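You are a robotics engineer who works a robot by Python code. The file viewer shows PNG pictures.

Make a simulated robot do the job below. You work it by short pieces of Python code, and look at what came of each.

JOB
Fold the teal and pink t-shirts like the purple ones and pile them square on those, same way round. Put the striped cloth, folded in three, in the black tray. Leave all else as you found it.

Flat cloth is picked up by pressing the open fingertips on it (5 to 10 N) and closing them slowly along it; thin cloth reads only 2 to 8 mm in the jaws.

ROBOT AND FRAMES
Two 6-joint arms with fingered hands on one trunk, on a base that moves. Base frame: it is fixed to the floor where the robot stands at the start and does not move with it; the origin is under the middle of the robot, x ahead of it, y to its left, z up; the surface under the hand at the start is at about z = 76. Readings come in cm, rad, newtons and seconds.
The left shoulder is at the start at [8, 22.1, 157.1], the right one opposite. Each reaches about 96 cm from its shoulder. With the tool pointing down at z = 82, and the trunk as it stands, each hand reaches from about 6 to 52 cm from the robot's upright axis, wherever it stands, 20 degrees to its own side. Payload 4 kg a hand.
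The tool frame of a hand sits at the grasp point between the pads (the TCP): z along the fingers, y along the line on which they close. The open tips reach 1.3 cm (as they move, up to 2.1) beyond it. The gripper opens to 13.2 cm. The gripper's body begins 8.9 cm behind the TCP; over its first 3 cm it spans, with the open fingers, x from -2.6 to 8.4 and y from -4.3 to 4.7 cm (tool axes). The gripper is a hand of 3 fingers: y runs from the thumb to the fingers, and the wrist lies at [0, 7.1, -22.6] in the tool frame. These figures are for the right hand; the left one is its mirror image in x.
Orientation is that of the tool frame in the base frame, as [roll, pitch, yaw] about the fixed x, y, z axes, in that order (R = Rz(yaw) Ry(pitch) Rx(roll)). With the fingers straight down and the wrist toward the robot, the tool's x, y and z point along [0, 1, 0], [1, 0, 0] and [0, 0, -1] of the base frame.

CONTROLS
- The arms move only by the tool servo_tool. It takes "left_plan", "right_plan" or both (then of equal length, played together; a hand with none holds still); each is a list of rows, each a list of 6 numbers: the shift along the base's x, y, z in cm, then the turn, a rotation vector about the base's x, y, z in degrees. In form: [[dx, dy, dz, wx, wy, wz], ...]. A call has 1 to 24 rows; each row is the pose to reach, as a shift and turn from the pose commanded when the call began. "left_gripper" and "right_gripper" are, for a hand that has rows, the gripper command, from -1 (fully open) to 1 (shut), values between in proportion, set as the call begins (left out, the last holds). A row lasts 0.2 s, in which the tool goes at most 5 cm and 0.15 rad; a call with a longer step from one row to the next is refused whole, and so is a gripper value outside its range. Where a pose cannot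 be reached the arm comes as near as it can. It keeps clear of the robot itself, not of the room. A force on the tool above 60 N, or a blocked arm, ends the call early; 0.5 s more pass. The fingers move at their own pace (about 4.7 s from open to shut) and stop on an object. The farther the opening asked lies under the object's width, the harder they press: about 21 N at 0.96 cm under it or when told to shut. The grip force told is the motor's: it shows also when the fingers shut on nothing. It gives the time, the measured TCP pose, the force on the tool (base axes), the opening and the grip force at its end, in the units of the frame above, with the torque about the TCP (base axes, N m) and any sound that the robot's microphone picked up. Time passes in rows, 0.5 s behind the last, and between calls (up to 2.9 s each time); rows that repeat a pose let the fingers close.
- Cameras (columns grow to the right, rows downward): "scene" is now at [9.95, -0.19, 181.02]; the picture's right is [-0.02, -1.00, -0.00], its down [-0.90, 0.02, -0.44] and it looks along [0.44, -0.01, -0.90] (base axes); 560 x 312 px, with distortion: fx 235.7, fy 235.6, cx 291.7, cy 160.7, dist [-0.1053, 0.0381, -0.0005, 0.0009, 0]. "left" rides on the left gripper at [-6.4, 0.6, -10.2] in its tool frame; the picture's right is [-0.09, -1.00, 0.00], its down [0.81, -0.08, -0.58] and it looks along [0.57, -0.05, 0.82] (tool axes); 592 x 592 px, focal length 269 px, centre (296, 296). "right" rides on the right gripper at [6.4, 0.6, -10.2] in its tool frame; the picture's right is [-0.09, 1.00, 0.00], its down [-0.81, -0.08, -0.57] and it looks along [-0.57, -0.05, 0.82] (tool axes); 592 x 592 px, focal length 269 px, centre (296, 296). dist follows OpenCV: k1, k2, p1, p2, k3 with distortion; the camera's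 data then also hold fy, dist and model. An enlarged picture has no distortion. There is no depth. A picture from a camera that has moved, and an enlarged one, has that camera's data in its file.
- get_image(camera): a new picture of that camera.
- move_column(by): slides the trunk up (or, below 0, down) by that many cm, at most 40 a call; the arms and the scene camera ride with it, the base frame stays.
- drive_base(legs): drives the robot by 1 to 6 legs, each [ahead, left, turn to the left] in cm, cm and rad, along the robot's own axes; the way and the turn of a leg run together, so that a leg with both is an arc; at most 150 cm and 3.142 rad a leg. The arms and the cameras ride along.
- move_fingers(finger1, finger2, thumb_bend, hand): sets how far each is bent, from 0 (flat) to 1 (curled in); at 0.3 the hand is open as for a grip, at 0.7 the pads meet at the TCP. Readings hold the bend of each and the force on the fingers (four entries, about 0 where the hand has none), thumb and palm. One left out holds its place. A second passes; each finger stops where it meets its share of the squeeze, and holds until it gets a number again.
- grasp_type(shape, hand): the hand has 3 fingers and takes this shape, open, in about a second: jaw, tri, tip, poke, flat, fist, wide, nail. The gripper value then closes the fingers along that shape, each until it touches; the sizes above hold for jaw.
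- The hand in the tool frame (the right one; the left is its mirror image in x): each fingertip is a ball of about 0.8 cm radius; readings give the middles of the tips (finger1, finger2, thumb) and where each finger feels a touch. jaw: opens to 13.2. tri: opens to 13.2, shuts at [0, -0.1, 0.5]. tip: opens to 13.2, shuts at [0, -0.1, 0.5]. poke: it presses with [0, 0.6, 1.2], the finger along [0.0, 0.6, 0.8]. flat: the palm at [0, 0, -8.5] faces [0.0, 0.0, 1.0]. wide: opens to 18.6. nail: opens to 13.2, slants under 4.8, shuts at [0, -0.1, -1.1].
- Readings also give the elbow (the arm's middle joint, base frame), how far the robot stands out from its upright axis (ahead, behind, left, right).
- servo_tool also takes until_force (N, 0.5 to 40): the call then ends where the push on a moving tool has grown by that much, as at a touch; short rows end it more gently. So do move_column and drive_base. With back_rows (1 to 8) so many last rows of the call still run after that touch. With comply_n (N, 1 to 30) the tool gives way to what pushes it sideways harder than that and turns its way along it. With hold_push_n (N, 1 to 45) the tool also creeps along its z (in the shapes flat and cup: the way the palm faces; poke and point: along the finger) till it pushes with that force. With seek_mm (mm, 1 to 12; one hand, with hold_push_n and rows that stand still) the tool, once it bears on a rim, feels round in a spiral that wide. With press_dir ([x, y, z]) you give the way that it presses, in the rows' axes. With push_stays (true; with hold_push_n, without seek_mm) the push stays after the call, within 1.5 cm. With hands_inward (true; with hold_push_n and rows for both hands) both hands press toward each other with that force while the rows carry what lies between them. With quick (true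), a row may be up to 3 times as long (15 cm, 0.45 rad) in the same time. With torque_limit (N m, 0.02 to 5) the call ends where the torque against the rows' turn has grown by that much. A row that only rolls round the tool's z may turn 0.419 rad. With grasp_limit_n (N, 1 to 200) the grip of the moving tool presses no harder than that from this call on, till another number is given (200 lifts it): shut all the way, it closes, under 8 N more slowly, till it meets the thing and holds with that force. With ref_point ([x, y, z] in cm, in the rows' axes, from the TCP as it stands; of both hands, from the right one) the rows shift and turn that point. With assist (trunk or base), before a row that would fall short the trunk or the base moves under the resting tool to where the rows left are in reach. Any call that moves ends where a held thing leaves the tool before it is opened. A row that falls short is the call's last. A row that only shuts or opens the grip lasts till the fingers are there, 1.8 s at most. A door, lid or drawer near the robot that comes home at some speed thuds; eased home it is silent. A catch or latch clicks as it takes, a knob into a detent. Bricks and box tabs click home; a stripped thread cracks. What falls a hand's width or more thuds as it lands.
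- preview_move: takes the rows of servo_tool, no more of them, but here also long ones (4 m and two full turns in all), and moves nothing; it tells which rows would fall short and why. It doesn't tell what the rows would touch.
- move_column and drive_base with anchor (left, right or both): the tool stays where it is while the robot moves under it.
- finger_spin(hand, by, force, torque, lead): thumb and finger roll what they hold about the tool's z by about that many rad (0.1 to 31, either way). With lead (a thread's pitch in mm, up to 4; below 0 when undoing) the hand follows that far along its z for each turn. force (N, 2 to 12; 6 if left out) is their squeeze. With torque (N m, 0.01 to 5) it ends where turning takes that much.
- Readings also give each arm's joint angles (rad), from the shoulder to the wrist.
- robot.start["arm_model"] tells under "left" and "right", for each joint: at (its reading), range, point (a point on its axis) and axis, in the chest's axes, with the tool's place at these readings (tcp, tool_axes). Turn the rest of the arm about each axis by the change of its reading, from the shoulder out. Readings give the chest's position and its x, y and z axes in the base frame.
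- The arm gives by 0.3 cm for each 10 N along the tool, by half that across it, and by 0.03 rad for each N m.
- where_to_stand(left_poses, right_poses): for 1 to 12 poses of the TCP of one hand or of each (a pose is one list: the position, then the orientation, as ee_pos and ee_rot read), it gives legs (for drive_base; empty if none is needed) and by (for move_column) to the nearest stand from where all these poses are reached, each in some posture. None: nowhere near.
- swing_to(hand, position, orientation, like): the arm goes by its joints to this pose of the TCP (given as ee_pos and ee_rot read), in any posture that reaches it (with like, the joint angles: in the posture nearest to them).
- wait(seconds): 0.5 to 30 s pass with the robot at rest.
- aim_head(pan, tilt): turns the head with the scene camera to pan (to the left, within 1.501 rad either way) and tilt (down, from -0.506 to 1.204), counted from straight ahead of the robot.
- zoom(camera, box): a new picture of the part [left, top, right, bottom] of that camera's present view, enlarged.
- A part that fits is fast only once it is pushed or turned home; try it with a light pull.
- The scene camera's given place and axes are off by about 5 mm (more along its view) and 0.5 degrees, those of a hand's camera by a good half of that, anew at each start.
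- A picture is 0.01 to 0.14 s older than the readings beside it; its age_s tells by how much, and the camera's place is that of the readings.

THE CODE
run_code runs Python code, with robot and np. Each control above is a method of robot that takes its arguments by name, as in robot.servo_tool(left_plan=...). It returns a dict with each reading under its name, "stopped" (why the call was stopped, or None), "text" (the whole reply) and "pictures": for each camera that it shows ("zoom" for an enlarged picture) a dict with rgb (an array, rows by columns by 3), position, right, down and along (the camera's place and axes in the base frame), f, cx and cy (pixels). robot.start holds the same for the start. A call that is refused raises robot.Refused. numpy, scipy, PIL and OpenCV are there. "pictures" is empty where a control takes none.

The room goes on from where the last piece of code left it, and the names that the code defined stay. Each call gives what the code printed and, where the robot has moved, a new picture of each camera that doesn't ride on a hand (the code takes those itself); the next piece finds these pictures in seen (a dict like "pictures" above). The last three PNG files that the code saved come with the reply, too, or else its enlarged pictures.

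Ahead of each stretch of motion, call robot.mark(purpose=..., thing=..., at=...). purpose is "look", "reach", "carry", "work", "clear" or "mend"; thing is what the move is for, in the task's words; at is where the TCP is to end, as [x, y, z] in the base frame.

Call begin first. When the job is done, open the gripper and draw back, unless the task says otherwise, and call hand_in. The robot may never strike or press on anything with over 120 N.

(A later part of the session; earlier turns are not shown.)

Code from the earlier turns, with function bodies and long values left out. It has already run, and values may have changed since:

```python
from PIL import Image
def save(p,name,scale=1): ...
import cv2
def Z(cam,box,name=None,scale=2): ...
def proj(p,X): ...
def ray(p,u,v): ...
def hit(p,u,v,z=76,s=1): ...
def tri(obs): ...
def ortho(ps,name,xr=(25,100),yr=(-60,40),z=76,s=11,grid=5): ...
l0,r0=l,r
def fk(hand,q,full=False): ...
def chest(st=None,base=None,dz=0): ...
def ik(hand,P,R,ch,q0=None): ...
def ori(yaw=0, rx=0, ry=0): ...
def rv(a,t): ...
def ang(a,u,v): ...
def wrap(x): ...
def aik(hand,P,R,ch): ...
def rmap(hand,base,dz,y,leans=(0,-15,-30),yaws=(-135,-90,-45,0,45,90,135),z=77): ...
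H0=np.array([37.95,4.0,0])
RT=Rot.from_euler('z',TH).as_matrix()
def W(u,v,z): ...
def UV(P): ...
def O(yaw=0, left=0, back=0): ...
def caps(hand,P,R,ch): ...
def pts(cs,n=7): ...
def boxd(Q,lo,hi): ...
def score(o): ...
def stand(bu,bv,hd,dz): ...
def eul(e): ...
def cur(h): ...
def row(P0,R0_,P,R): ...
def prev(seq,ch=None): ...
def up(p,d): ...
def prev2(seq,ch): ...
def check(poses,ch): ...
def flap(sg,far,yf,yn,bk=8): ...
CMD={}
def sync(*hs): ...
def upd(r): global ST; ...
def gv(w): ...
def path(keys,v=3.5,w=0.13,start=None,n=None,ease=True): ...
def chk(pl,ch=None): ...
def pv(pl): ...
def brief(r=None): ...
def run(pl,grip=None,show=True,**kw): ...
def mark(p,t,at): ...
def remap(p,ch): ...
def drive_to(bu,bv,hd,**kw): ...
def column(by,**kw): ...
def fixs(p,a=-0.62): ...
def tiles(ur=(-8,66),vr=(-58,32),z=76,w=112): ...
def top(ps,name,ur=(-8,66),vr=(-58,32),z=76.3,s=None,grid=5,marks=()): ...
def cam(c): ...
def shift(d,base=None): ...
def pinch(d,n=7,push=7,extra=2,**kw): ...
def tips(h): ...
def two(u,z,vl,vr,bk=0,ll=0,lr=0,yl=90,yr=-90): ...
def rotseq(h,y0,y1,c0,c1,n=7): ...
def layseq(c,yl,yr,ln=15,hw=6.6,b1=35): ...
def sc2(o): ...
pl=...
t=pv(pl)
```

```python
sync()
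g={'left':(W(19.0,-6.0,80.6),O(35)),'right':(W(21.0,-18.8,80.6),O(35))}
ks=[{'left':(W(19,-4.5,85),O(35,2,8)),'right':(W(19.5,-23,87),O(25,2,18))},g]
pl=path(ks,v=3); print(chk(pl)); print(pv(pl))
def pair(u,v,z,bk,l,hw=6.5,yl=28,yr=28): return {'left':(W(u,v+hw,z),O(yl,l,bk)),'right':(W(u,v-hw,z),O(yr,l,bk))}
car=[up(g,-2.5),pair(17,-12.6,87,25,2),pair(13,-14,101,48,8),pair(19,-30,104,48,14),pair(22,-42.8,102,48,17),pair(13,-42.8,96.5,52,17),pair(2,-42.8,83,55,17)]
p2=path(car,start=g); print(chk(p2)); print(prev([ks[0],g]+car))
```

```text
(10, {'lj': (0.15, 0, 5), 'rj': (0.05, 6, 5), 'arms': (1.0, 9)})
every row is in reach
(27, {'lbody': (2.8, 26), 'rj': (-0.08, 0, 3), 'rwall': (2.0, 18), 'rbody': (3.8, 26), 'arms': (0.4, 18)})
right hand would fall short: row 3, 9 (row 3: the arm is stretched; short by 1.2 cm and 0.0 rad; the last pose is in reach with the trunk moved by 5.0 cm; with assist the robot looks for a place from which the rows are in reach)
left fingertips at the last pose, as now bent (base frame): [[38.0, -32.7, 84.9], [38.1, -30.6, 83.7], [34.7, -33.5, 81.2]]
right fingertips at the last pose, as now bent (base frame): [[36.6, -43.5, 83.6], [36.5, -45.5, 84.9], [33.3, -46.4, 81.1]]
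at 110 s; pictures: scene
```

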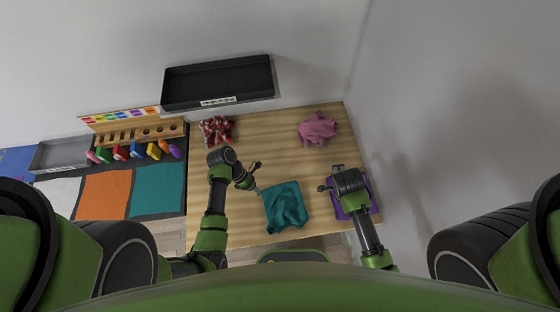

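```python
def prv(seq,ch=None): return '\n'.join(l for l in prev(seq,ch).split('\n') if 'fingertips' not in l)
for yr,l,bk in [(35,0,0),(35,-5,3),(50,0,0),(45,-4,3),(-20,0,0),(-30,0,0),(60,0,0)]:
    print(yr,l,bk,[ (o['rj'],o['ri'],o['arms']) for o in [check({'left':(W(19,-6,z),O(40)),'right':(W(21,-18.8,z),O(yr,l,bk))},chest()) for z in(77.9,81,84)]])
for bk,yr,l in [(55,28,17),(45,28,17),(45,45,17),(35,45,17),(55,45,17)]:
    c=[pair(17,-22,95,45,2,yl=yr,yr=yr),pair(22,-42.8,102,48,17,yl=yr,yr=yr),pair(13,-42.8,96.5,bk,l,yl=yr,yr=yr),pair(2,-42.8,83,bk,l,yl=yr,yr=yr)]
    print(bk,yr,l,prv(c),check(c[-1],chest()))
```

```text
35 0 0 [(-0.13, 3, 1.0), (0.23, 5, 1.0), (0.07, 5, 1.0)]
35 -5 3 [(0.38, 3, 2.0), (0.21, 5, 2.0), (0.08, 5, 2.0)]
50 0 0 [(-0.09, 3, 0.8), (0.24, 5, 0.8), (0.1, 5, 0.8)]
45 -4 3 [(0.42, 3, 2.7), (0.23, 5, 2.7), (0.1, 5, 2.7)]
-20 0 0 [(-0.04, 3, -1.9), (0.27, 5, -1.9), (0.14, 5, -1.9)]
-30 0 0 [(0.3, 3, -1.2), (0.3, 5, -1.2), (0.18, 5, -1.2)]
60 0 0 [(-0.05, 3, 0.0), (0.27, 5, 0.0), (0.13, 5, 0.0)]
55 28 17 right hand would fall short: row 4 (row 4: the arm would meet the robot's body; short by 4.8 cm and 0.0 rad; the last pose is in reach with the trunk moved by 5.0 cm; with assist the robot looks for a place from which the rows are in reach) {'lj': 0.55, 'li': 0, 'lwall': 13.3, 'lshelf': 48.0, 'ltab': 9.9, 'lbody': 2.8, 'rj': 0.57, 'ri': 1, 'rwall': 2.0, 'rshelf': 53.1, 'rtab': 9.9, 'rbody': 3.8, 'arms': 0.4}
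45 28 17 every row is in reach {'lj': 0.63, 'li': 0, 'lwall': 13.3, 'lshelf': 46.4, 'ltab': 10.9, 'lbody': 3.8, 'rj': 0.6, 'ri': 1, 'rwall': 2.0, 'rshelf': 50.1, 'rtab': 10.9, 'rbody': 5.7, 'arms': 0.4}
45 45 17 every row is in reach {'lj': 0.63, 'li': 0, 'lwall': 14.5, 'lshelf': 46.8, 'ltab': 10.9, 'lbody': 3.8, 'rj': 0.6, 'ri': 1, 'rwall': 2.0, 'rshelf': 50.1, 'rtab': 10.9, 'rbody': 7.3, 'arms': 0.2}
35 45 17 every row is in reach {'lj': 0.72, 'li': 0, 'lwall': 14.5, 'lshelf': 43.4, 'ltab': 11.8, 'lbody': 4.7, 'rj': 0.65, 'ri': 1, 'rwall': 2.0, 'rshelf': 46.9, 'rtab': 11.8, 'rbody': 8.2, 'arms': 0.2}
55 45 17 every row is in reach {'lj': 0.54, 'li': 0, 'lwall': 14.5, 'lshelf': 48.0, 'ltab': 9.9, 'lbody': 2.8, 'rj': 0.57, 'ri': 1, 'rwall': 2.0, 'rshelf': 53.0, 'rtab': 9.7, 'rbody': 5.9, 'arms': 0.2}
at 110 s; pictures: scene
```

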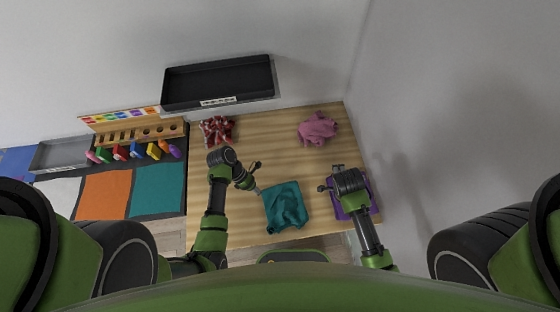

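```python
column(-2.5)
g={'left':(W(19.0,-6.0,80.0),O(40)),'right':(W(20.9,-18.8,80.0),O(40,-2,1))}
ks=[{'left':(W(19,-5,82.5),O(38,1,6)),'right':(W(20,-21.5,84),O(32,0,18))},g]
pl=path(ks,v=3); print(chk(pl)); t=pv(pl); print(t)
if 'every row' in t:
    run(pl)
    top(cam('left'),'a.png',(10,30),(-16,4),z=78,marks=tips('left'),grid=2,s=40)
    top(cam('right'),'b.png',(10,30),(-30,-10),z=78,marks=tips('right'),grid=2,s=40)
```

```text
chest [10.93, -4.87, 149.52] None
(10, {'lj': (0.15, 0, 5), 'rj': (0.08, 7, 5), 'arms': (1.8, 9)})
every row is in reach
t=113.6 stop=None
 l uvz=[19.   -5.92 80.01] F=[-0.1, 0.3, -0.3] w=3.25 ff=0.1 fing=[0.0, 0.0, 0.0, 0.1, 0.1, 0.1]
 r uvz=[ 20.87 -18.8   79.96] F=[0.3, -0.8, -0.4] w=3.04 ff=0.0 fing=[0.1, 0.0, 0.1, 0.1, 0.0, 0.1]
at 114 s; pictures: scene, a.png, b.png
```

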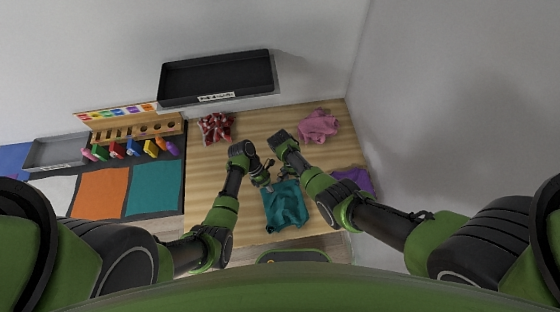

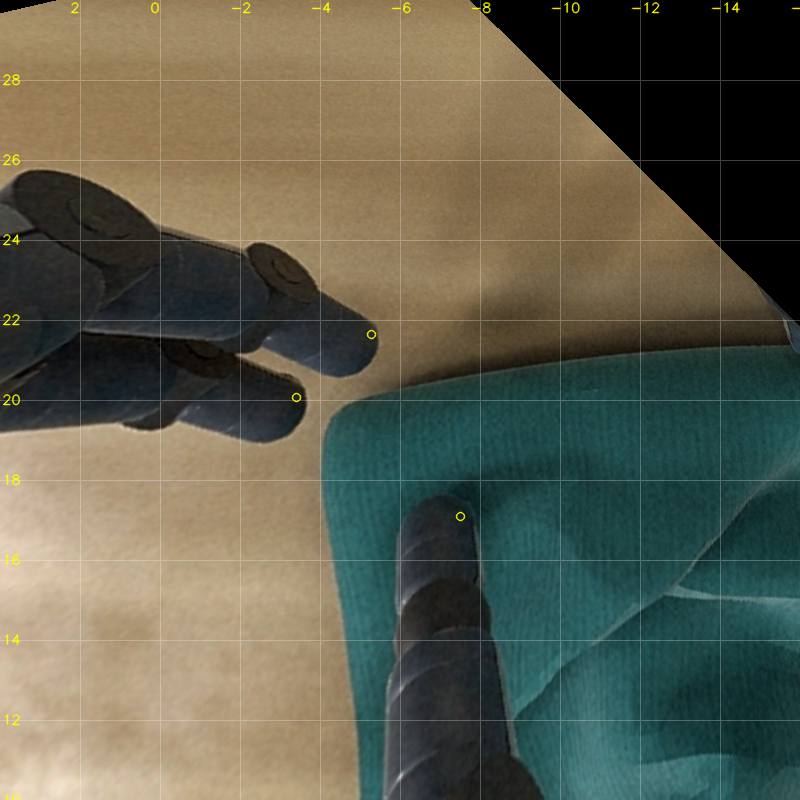

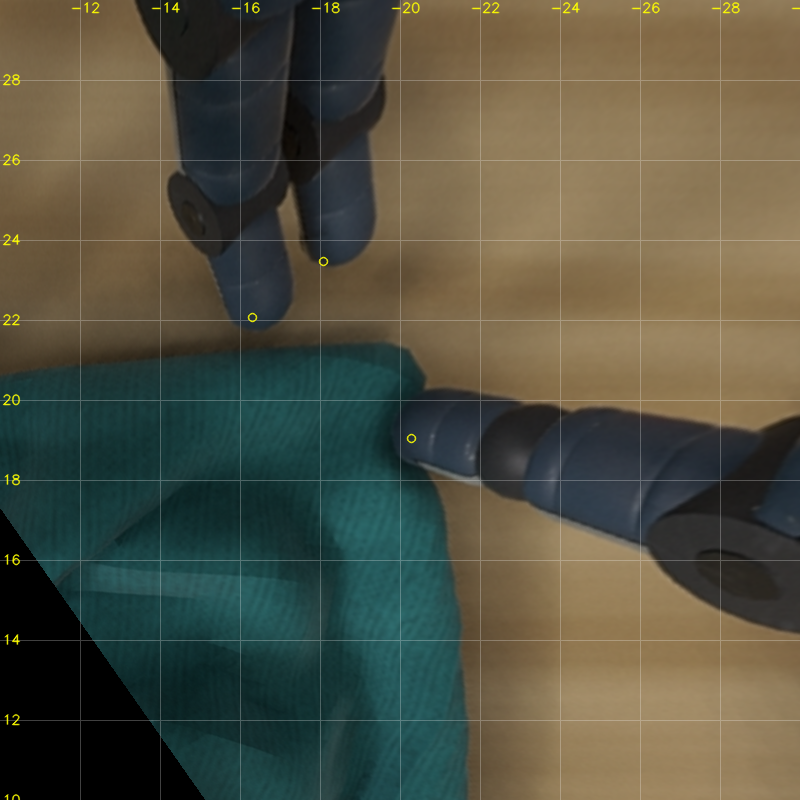

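```python
sync()
run(path([shift({'left':(0.1,0,-1.2),'right':(-0.3,0.3,-1.1)})],v=0.7,ease=False),show=False)
run([dict(CMD)]*6,hold_push_n=6)
d=-0.8*np.array([np.cos(np.radians(40)),np.sin(np.radians(40)),0])
r=pinch({'left':d,'right':d},n=5,push=6,extra=2)
Z('left',[170,150,420,370],'a.png',1.4);Z('right',[170,150,420,370],'b.png',1.4)
```

```text
resync left 0.63
resync right 0.91
t=116.5 stop=None
 l uvz=[19.15 -5.96 78.18] F=[-0.5, 1.2, 4.7] w=3.17 ff=0.2 fing=[0.0, 0.1, 0.0, 0.0, 0.1, 0.0]
 r uvz=[ 20.64 -18.44  77.95] F=[-0.1, -0.8, 4.5] w=3.13 ff=0.0 fing=[0.0, 0.1, 0.0, 0.0, 0.1, 0.0]
resync left 0.09
resync right 0.16
t=118.6 stop=None
 l uvz=[18.62 -6.45 78.15] F=[1.0, 0.5, 5.6] w=0.02 ff=18.9 fing=[0.0, 0.0, 0.1, 0.1, 0.0, 0.0]
 r uvz=[ 20.12 -18.85  77.87] F=[1.3, 0.6, 3.5] w=0.19 ff=20.8 fing=[0.0, 0.1, 0.0, 0.0, 0.0, 0.0]
at 119 s; pictures: scene, a.png, b.png
```

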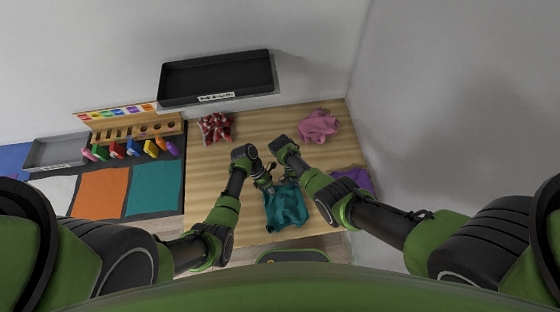

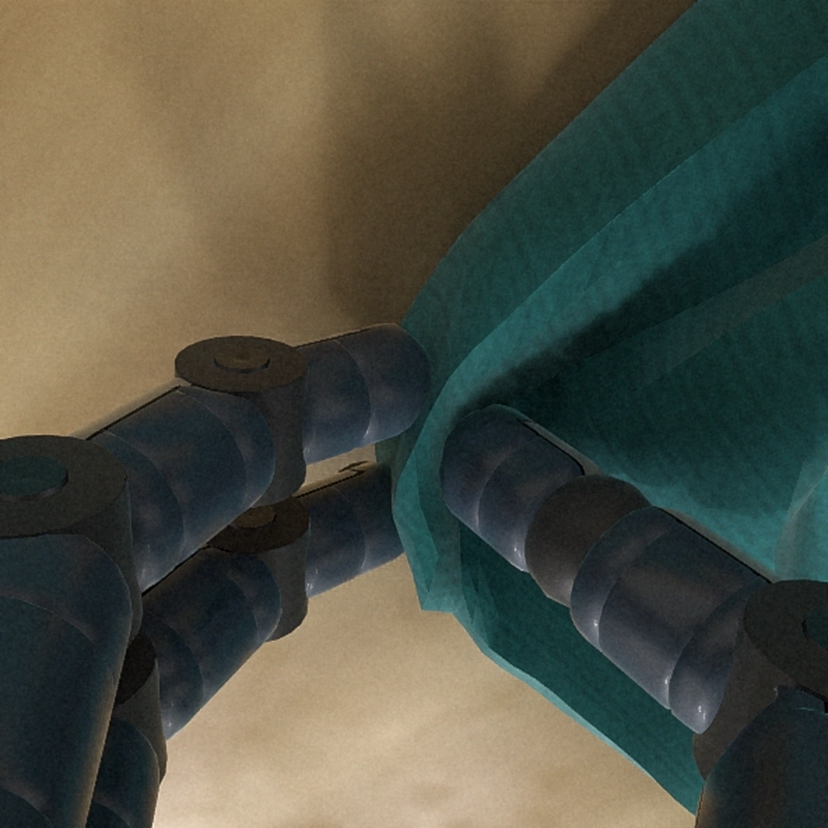

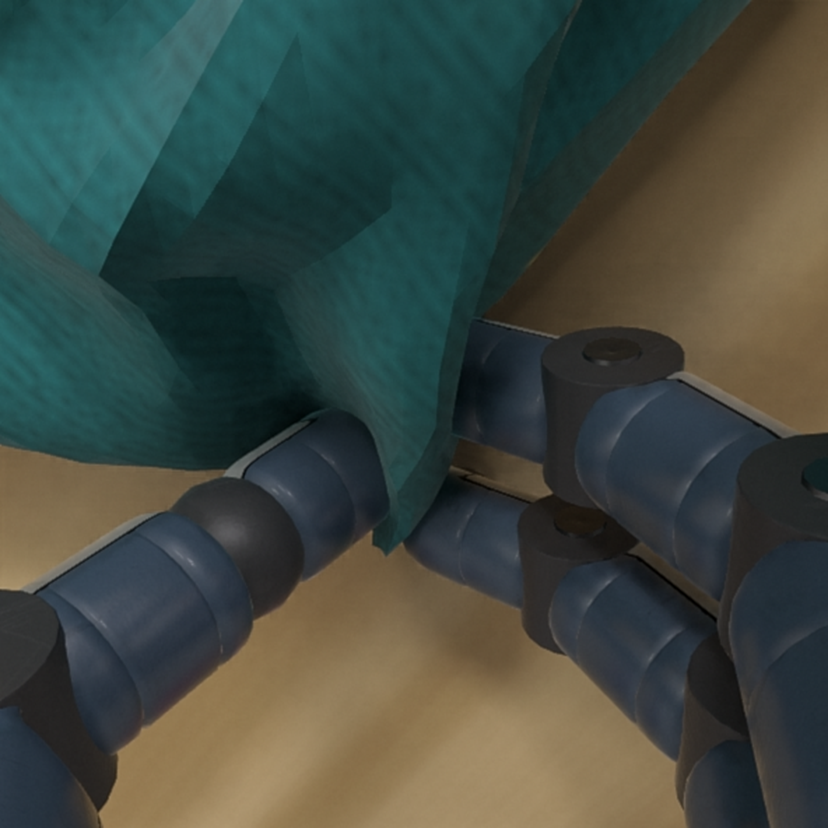

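```python
sync(); mark('carry','teal t-shirt',W(2,-42.8,83))
ks=[{'left':(W(18,-6.3,81),O(38,1,12)),'right':(W(19,-19.2,81),O(38,0,13))},pair(16,-13,89,32,3,6.7,35,35),pair(13,-14,101,52,8,6.8,35,35)]
pl=path(ks,v=2.5); print(chk(pl)); t=pv(pl); print(t)
if 'every row' in t:
    run(pl)
    save(cam('left'),'a.png',1.3); save(cam('right'),'b.png',1.3)
    c=proj(fixs(cam('scene')),W(13,-14,92)); Z('scene',[int(c[0]-50),int(c[1]-40),int(c[0]+50),int(c[1]+30)],'c.png',2)
```

```text
(12, {'lj': (0.23, 11, 3), 'rj': (-0.0, 11, 5), 'arms': (1.6, 0)})
every row is in reach
t=122.1 stop=None
 l uvz=[ 12.92  -7.24 100.93] F=[0.0, -6.0, -0.3] w=0.17 ff=20.6 fing=[0.0, 0.1, 0.0, 0.1, 0.0, 0.1]
 r uvz=[ 12.9  -20.82 100.92] F=[-0.6, 4.5, -3.2] w=0.13 ff=20.9 fing=[0.0, 0.1, 0.1, 0.0, 0.1, 0.0]
at 123 s; pictures: scene, a.png, b.png, c.png
```

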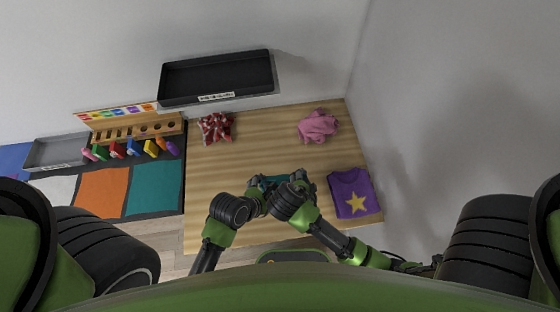

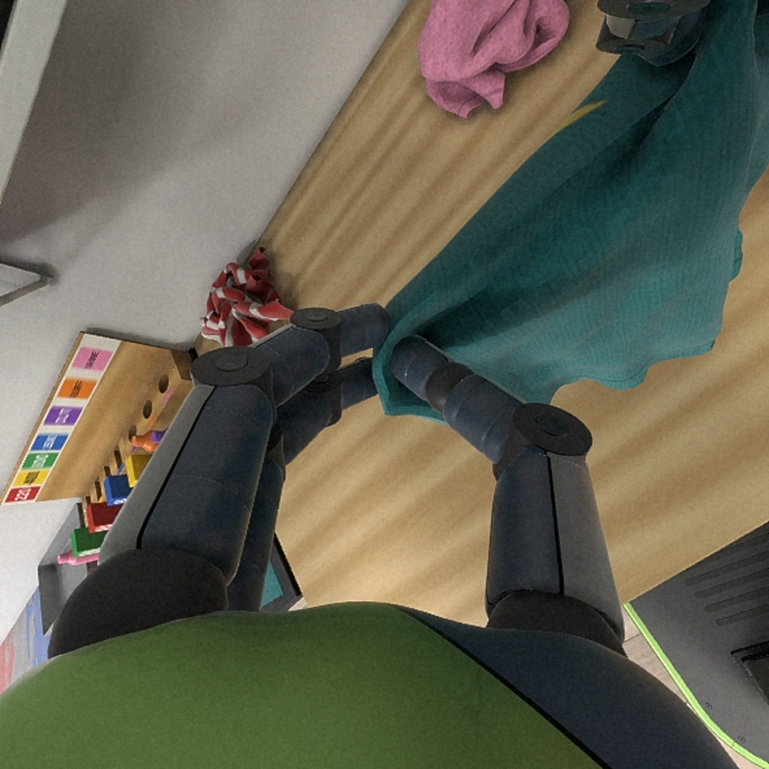

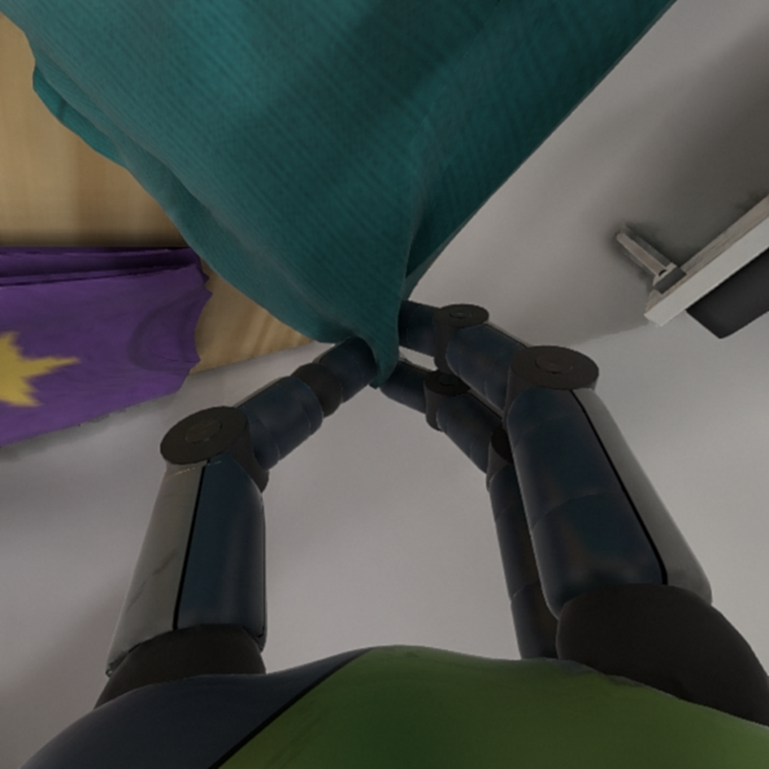

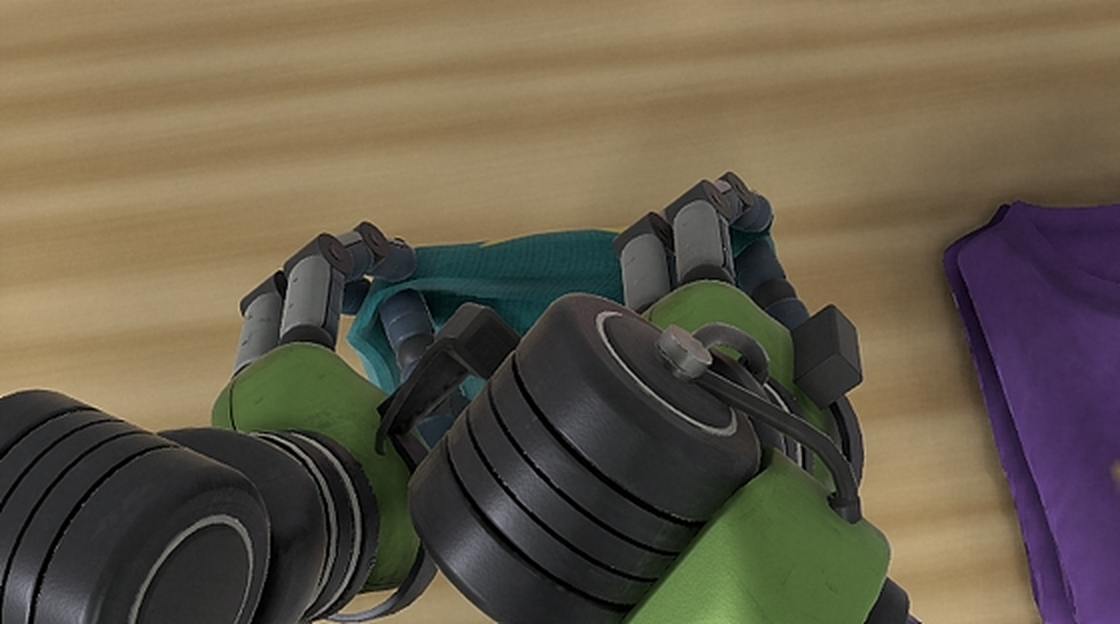

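```python
def front(p,name,u0,vr,zr,s=25,grid=5):
    zs=zr[1]-(np.arange(int((zr[1]-zr[0])*s))+.5)/s; vs=vr[1]-(np.arange(int((vr[1]-vr[0])*s))+.5)/s
    V,Zz=np.meshgrid(vs,zs); P=np.stack([np.full_like(V,u0),V,Zz],-1)@RT.T+H0
    uv=proj(p,P).astype(np.float32)-0.5; out=cv2.remap(np.asarray(p['rgb']).astype(np.uint8),uv[...,0],uv[...,1],cv2.INTER_CUBIC); o=out.copy()
    gz=np.arange(np.ceil(zr[0]/grid)*grid,zr[1],grid); gw=np.arange(np.ceil(vr[0]/grid)*grid,vr[1],grid)
    for x in gz: y=int((zr[1]-x)*s); cv2.line(o,(0,y),(o.shape[1],y),(255,255,255),1)
    for y in gw: x=int((vr[1]-y)*s); cv2.line(o,(x,0),(x,o.shape[0]),(255,255,255),1)
    out=cv2.addWeighted(o,.25,out,.75,0)
    for x in gz: cv2.putText(out,'%g'%x,(2,int((zr[1]-x)*s)+4),0,.45,(255,255,0),1,cv2.LINE_AA)
    for y in gw: cv2.putText(out,'%g'%y,(int((vr[1]-y)*s)-10,12),0,.45,(255,255,0),1,cv2.LINE_AA)
    Image.fromarray(out).save(name)
L=cam('left');R_=cam('right'); print(UV(L['position']),UV(R_['position']))
front(L,'a.png',11.5,(-28,2),(68,106)); front(R_,'b.png',11.5,(-28,2),(68,106))
# pile: star top tip seen from the start picture and now
Sx=fixs(Z('scene',[320,160,390,228],'c.png',2))
print(tri([(r0,374/1.5,536/1.5),(R_,78/1.3,361/1.3)]), UV(tri([(r0,374/1.5,536/1.5),(R_,78/1.3,361/1.3)])[0]))
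```

```text
[  6.91 -10.66 110.87] [  3.57 -13.8  104.29]
(array([ 44.36, -40.02,  79.36]), [0.09, 0.09]) [ 11.13 -43.07  79.36]
at 123 s; pictures: a.png, b.png, c.png
```

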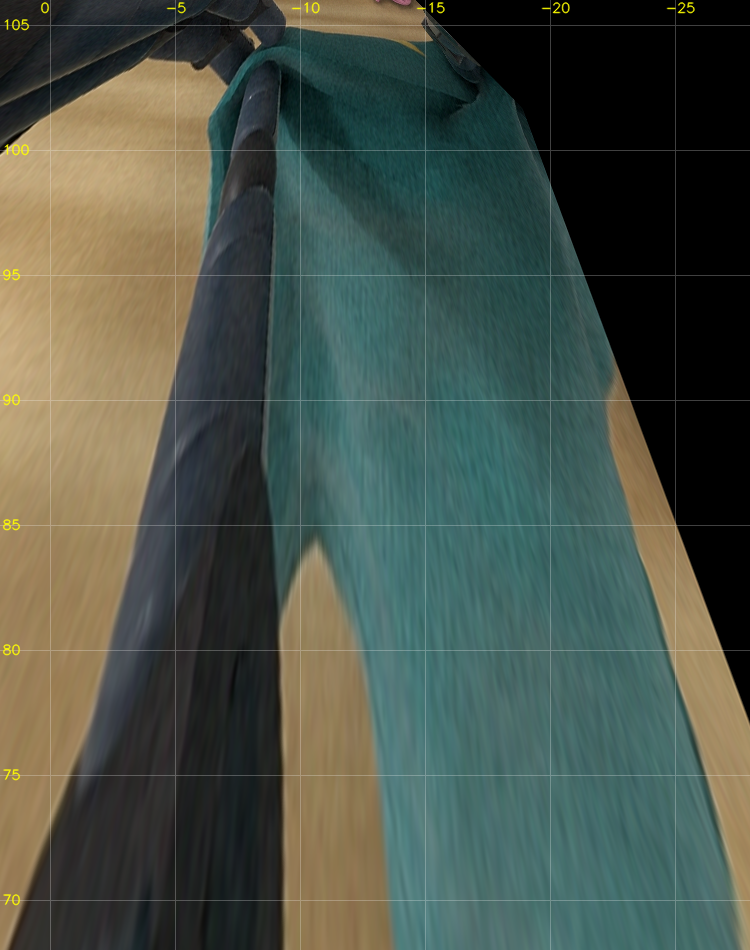

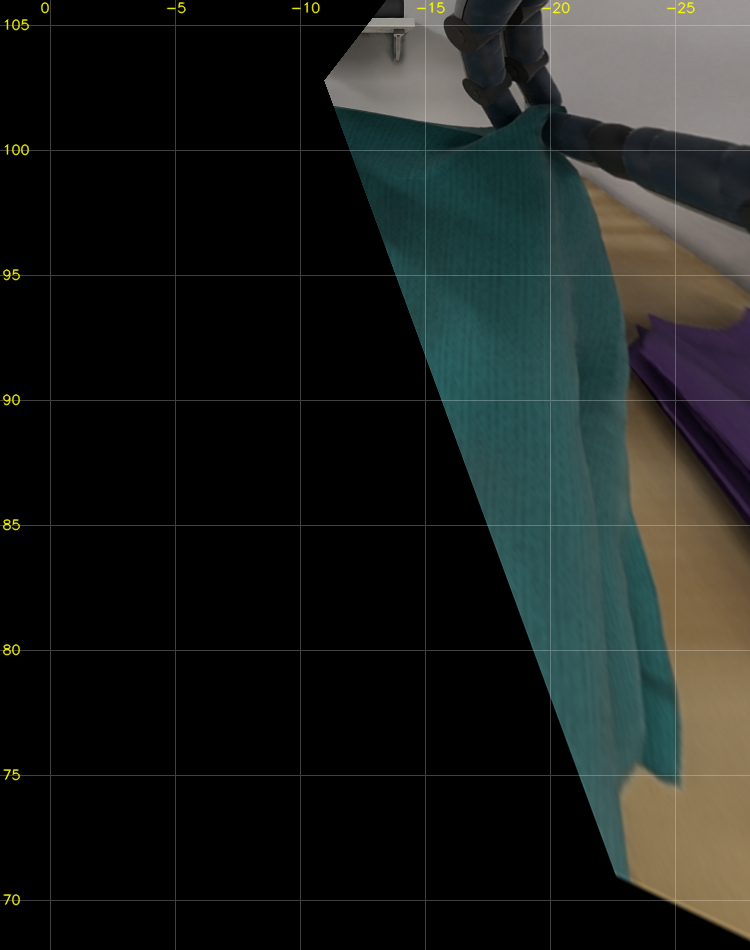

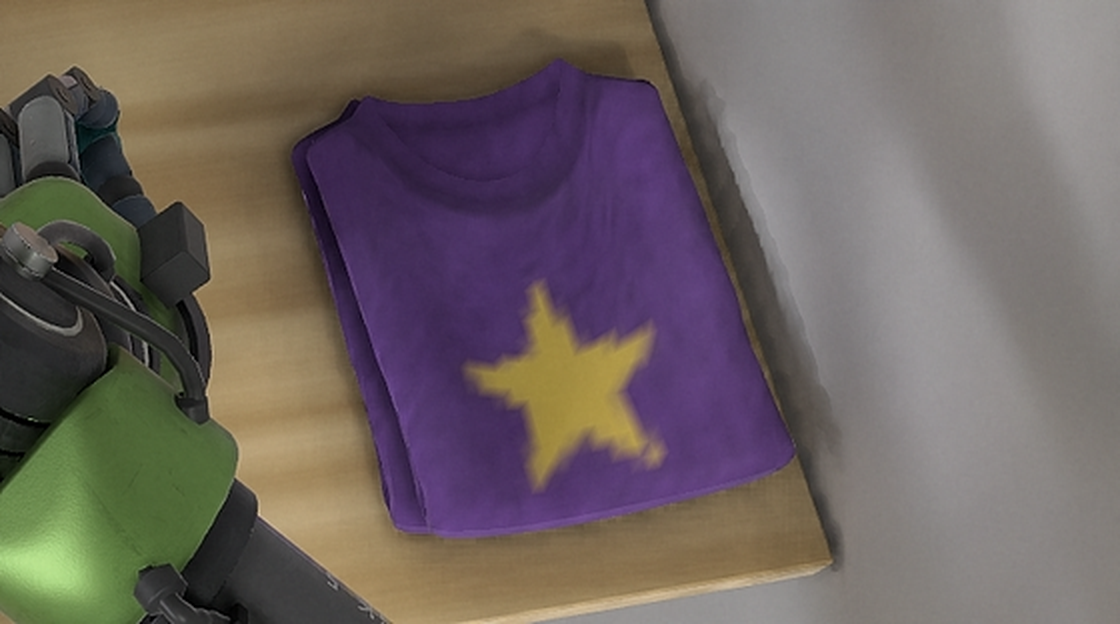

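```python
top(Sx,'c.png',(-5,27),(-56,-30),z=79.4,grid=2,s=28)
column(4.5)
ks=[pair(16,-24,105.5,52,12,6.55,35,35),pair(22.5,-42.4,105,48,17,6.55,35,35)]
lay=[pair(21,-42.4,102,48,17,6.55,35,35),pair(13,-42.4,96,48,17,6.55,35,35),pair(5.5,-42.4,88.5,48,17,6.55,35,35),pair(1.2,-42.4,82.8,48,17,6.55,35,35)]
pl=path(ks,v=2.5); print(chk(pl),chk(path(lay,start=ks[-1]))); t=prv(ks+lay); print(t)
if 'every row' in t:
    run(pl)
    save(cam('left'),'a.png',1.3); save(cam('right'),'b.png',1.3)
```

```text
chest [10.87, -4.81, 154.05] None
(14, {'rj': (0.02, 0, 5), 'rwall': (2.3, 13), 'arms': (0.8, 12)}) (10, {'lbody': (3.3, 9), 'rwall': (2.3, 0), 'arms': (0.8, 0)})
every row is in reach
t=127.7 stop=None
 l uvz=[ 22.5  -35.91 104.97] F=[-0.4, -4.2, -0.2] w=0.17 ff=20.7 fing=[0.1, 0.0, 0.1, 0.0, 0.0, 0.1]
 r uvz=[ 22.42 -49.12 104.89] F=[-0.7, 3.8, -2.7] w=0.13 ff=20.7 fing=[0.0, 0.0, 0.0, 0.1, 0.1, 0.0]
at 128 s; pictures: scene, c.png, a.png, b.png
```

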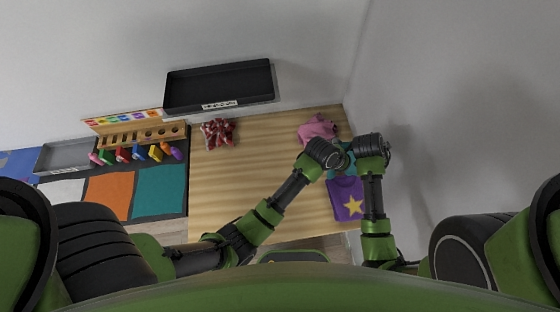

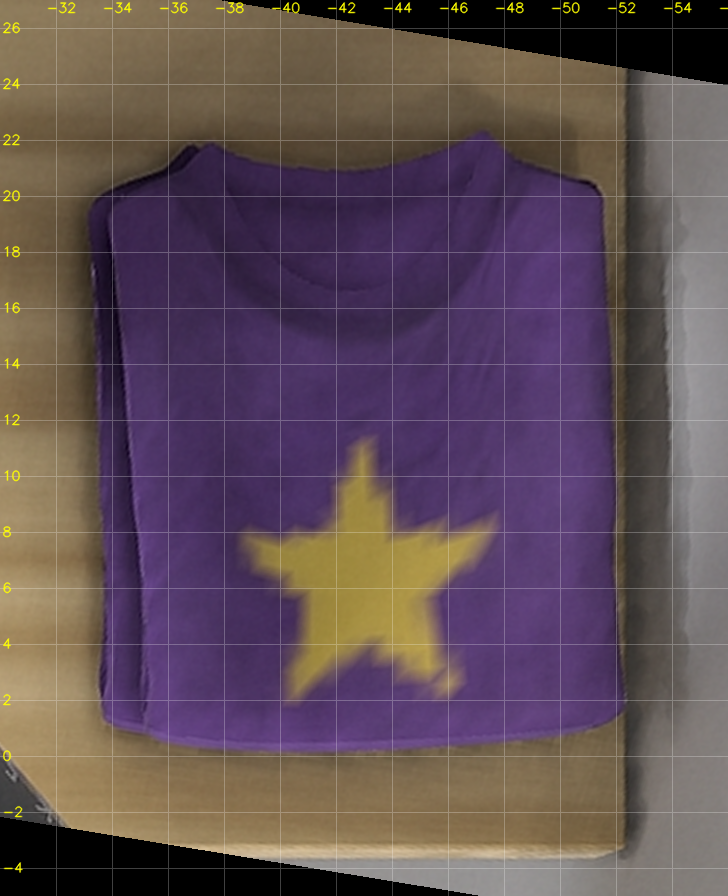

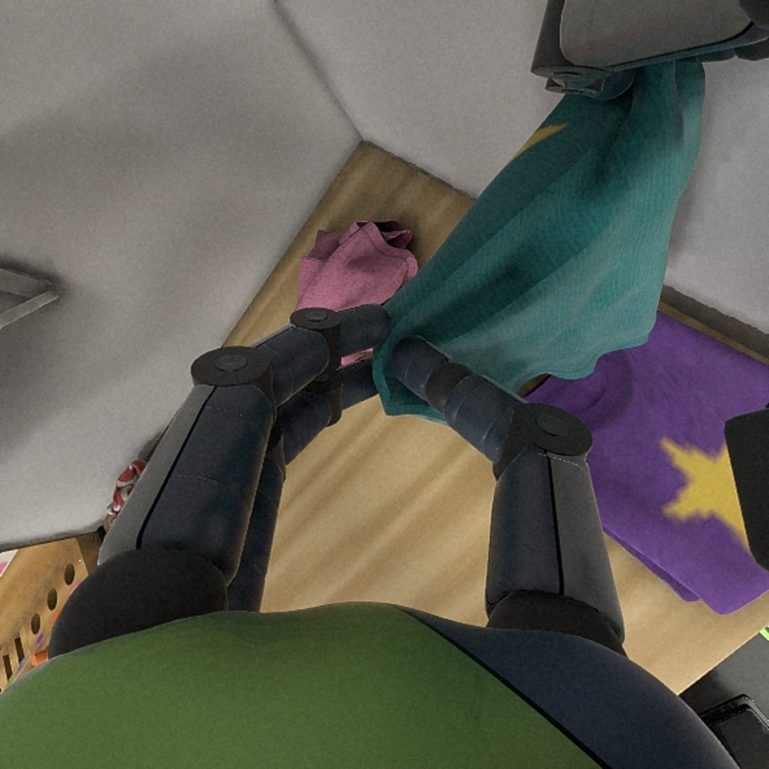

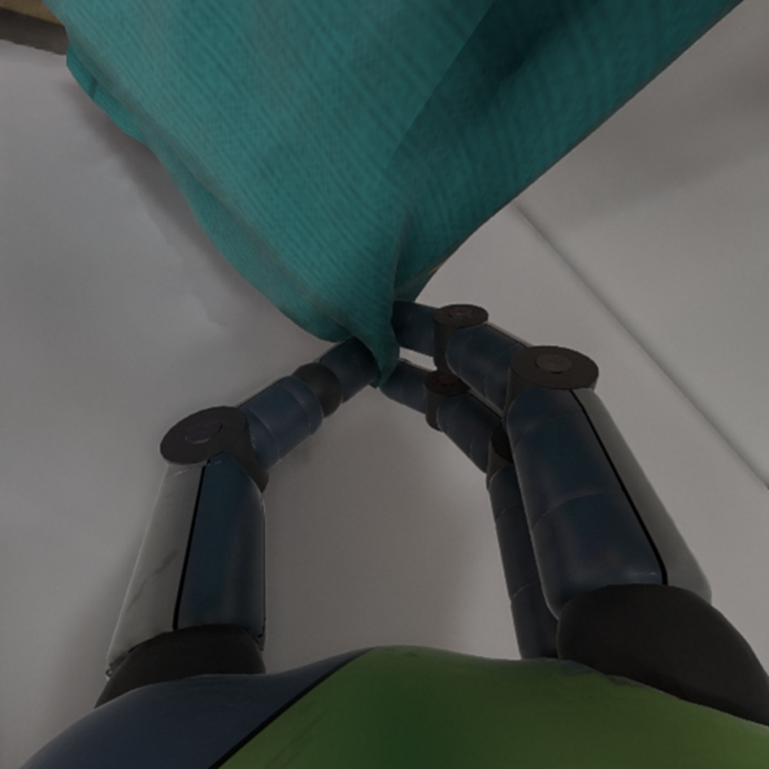

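```python
Sx=fixs(Z('scene',[312,130,392,200],'c.png',2))
front(Sx,'a.png',21.5,(-58,-28),(74,108))
L=cam('left'); R_=cam('right')
for nm,(u,v) in {'hem right':(650,340),'hem mid':(560,380)}.items():
    print(nm,[UV(hit(L,u,v,z,1.3)) for z in(81,83,85)])
print([UV(hit(R_,68,65,z,1.3)) for z in(81,83,85,87)])
```

```text
hem right [array([ 17.33, -48.77,  81.  ]), array([ 17.31, -48.13,  83.  ]), array([ 17.29, -47.49,  85.  ])]
hem mid [array([ 20.34, -42.02,  81.  ]), array([ 20.14, -41.77,  83.  ]), array([ 19.95, -41.52,  85.  ])]
[array([ 20.02, -53.48,  81.  ]), array([ 19.6 , -52.54,  83.  ]), array([ 19.17, -51.59,  85.  ]), array([ 18.75, -50.65,  87.  ])]
at 128 s; pictures: c.png, a.png
```

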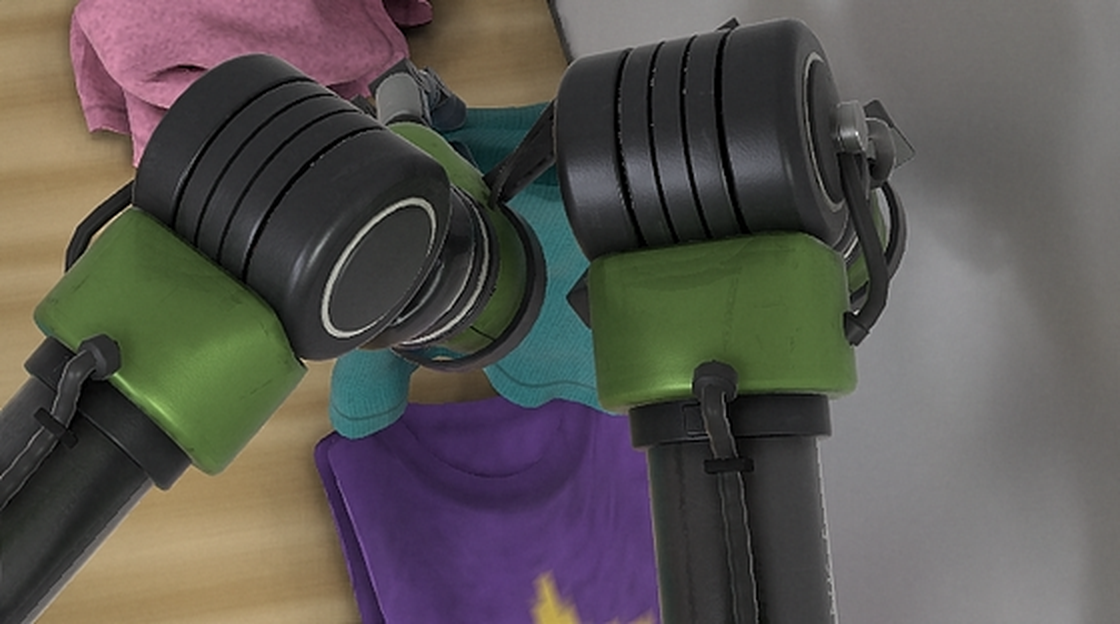

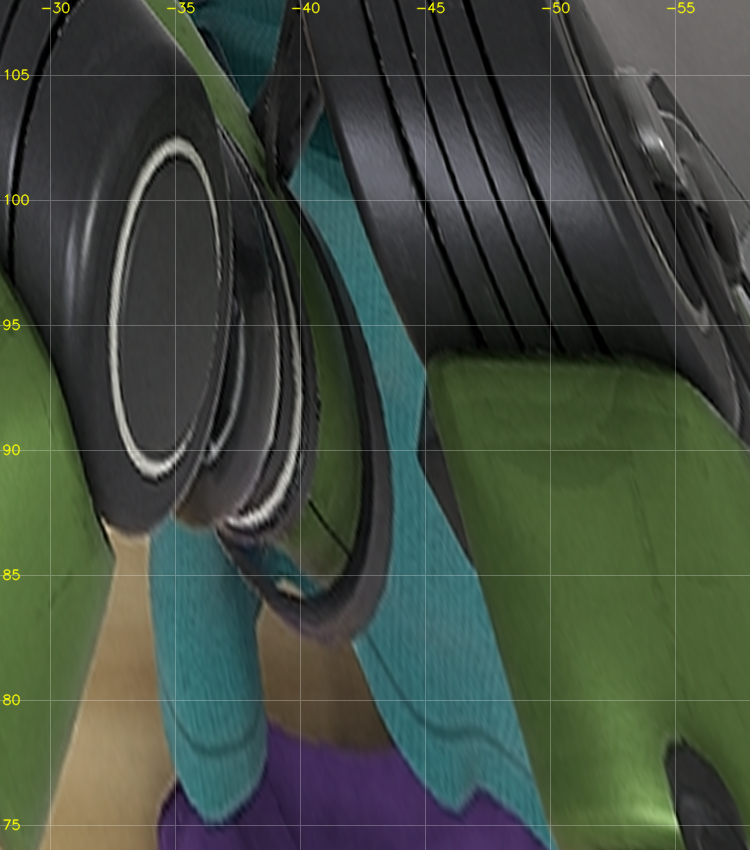

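```python
sync()
P=lambda u,z,v=-42.3: pair(u,v,z,48,17,6.5,35,35)
lay=[P(25,103.6),P(24.3,101.4),P(19,99.8),P(12,95.5),P(5.5,89),P(2.2,84.6)]
pl=path(lay,v=2.0); print(chk(pl)); t=pv(pl); print(t)
if 'every row' in t:
    run(pl)
    save(cam('left'),'a.png',1.3); save(cam('right'),'b.png',1.3)
    top(tiles((-5,30),(-56,-26),z=81,w=100),'c.png',(-5,30),(-56,-26),z=81.5,grid=2,s=26)
```

```text
(18, {'lbody': (3.6, 17), 'rwall': (2.3, 0), 'arms': (0.7, 1)})
every row is in reach
t=132.3 stop=None
 l uvz=[  2.19 -35.74  84.59] F=[0.2, -3.7, 0.4] w=0.17 ff=21.2 fing=[0.0, 0.0, 0.0, 0.0, 0.1, 0.0]
 r uvz=[  2.21 -48.75  84.62] F=[-0.7, 2.3, -2.0] w=0.13 ff=20.8 fing=[0.0, 0.0, 0.0, 0.0, 0.0, 0.0]
at 132 s; pictures: scene, a.png, b.png, c.png
```

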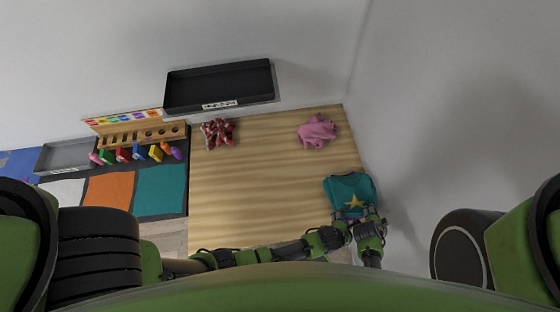

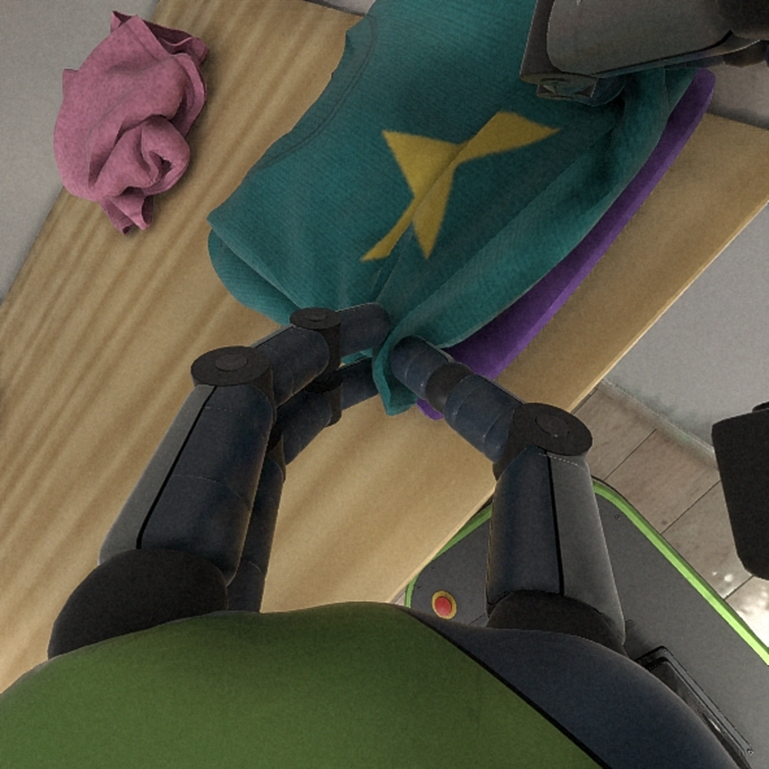

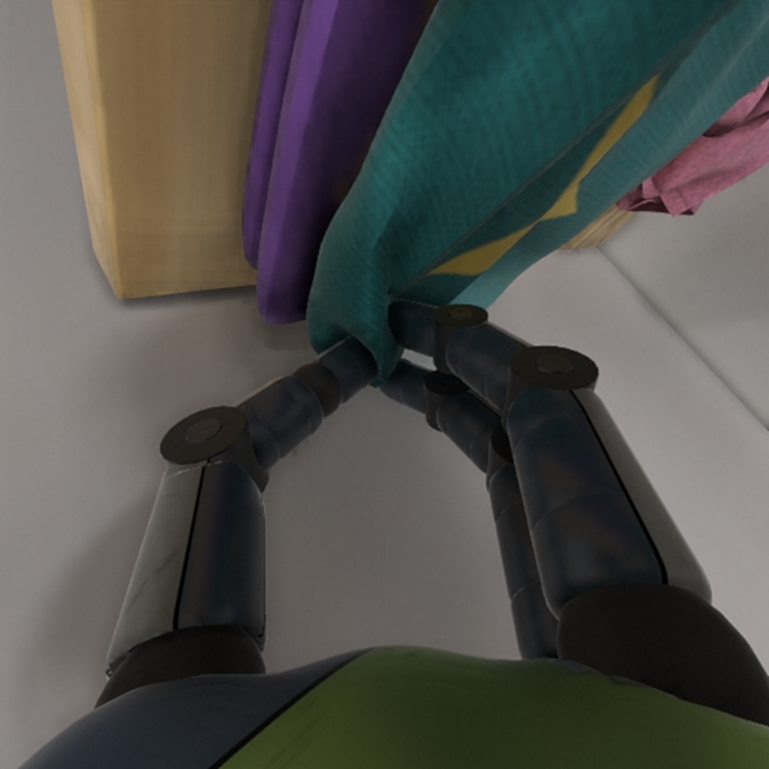

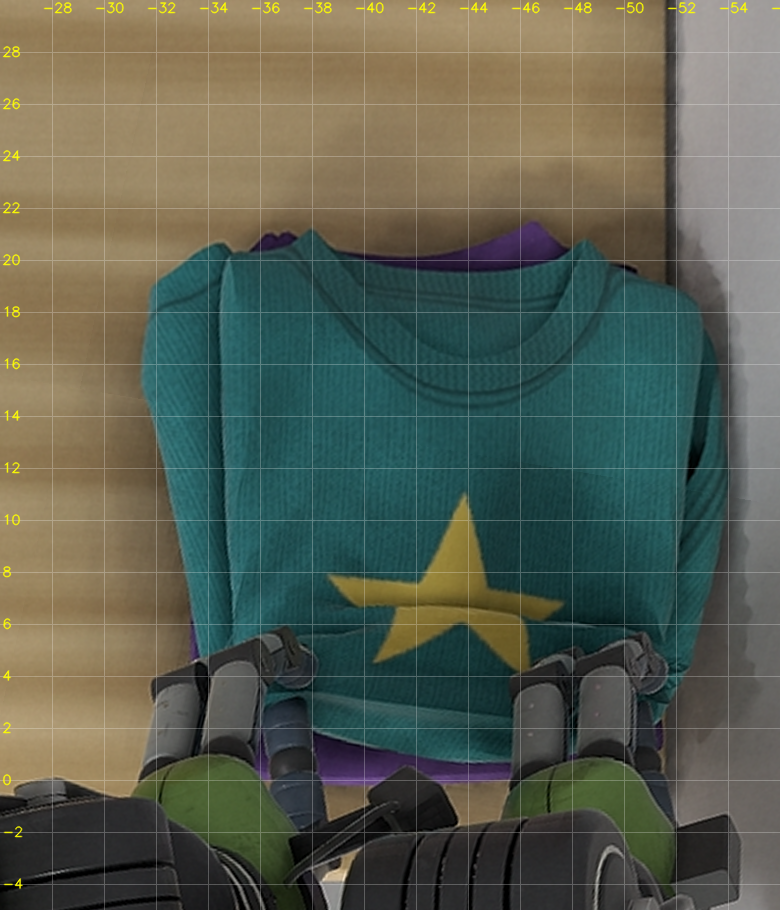

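```python
sync()
pl=path([P(0.6,83.6,-42.4),P(-0.2,82.8,-42.4)],v=0.8); print(chk(pl)); t=pv(pl); print(t)
if 'every row' in t:
    run(pl)
    save(cam('left'),'a.png',1.3); save(cam('right'),'b.png',1.3)
    top(tiles((-5,30),(-56,-26),z=81,w=100),'c.png',(-5,30),(-56,-26),z=82.5,grid=2,s=26)
```

```text
(5, {'lbody': (2.8, 4), 'rwall': (2.4, 1), 'arms': (0.7, 0)})
every row is in reach
t=134.1 stop=None
 l uvz=[ -0.24 -35.93  82.78] F=[0.9, -4.2, 1.9] w=0.17 ff=21.5 fing=[0.1, 0.0, 0.0, 0.1, 0.0, 0.0]
 r uvz=[ -0.15 -48.87  82.83] F=[0.1, 2.1, -0.8] w=0.13 ff=20.9 fing=[0.0, 0.0, 0.1, 0.0, 0.0, 0.1]
at 134 s; pictures: scene, a.png, b.png, c.png
```

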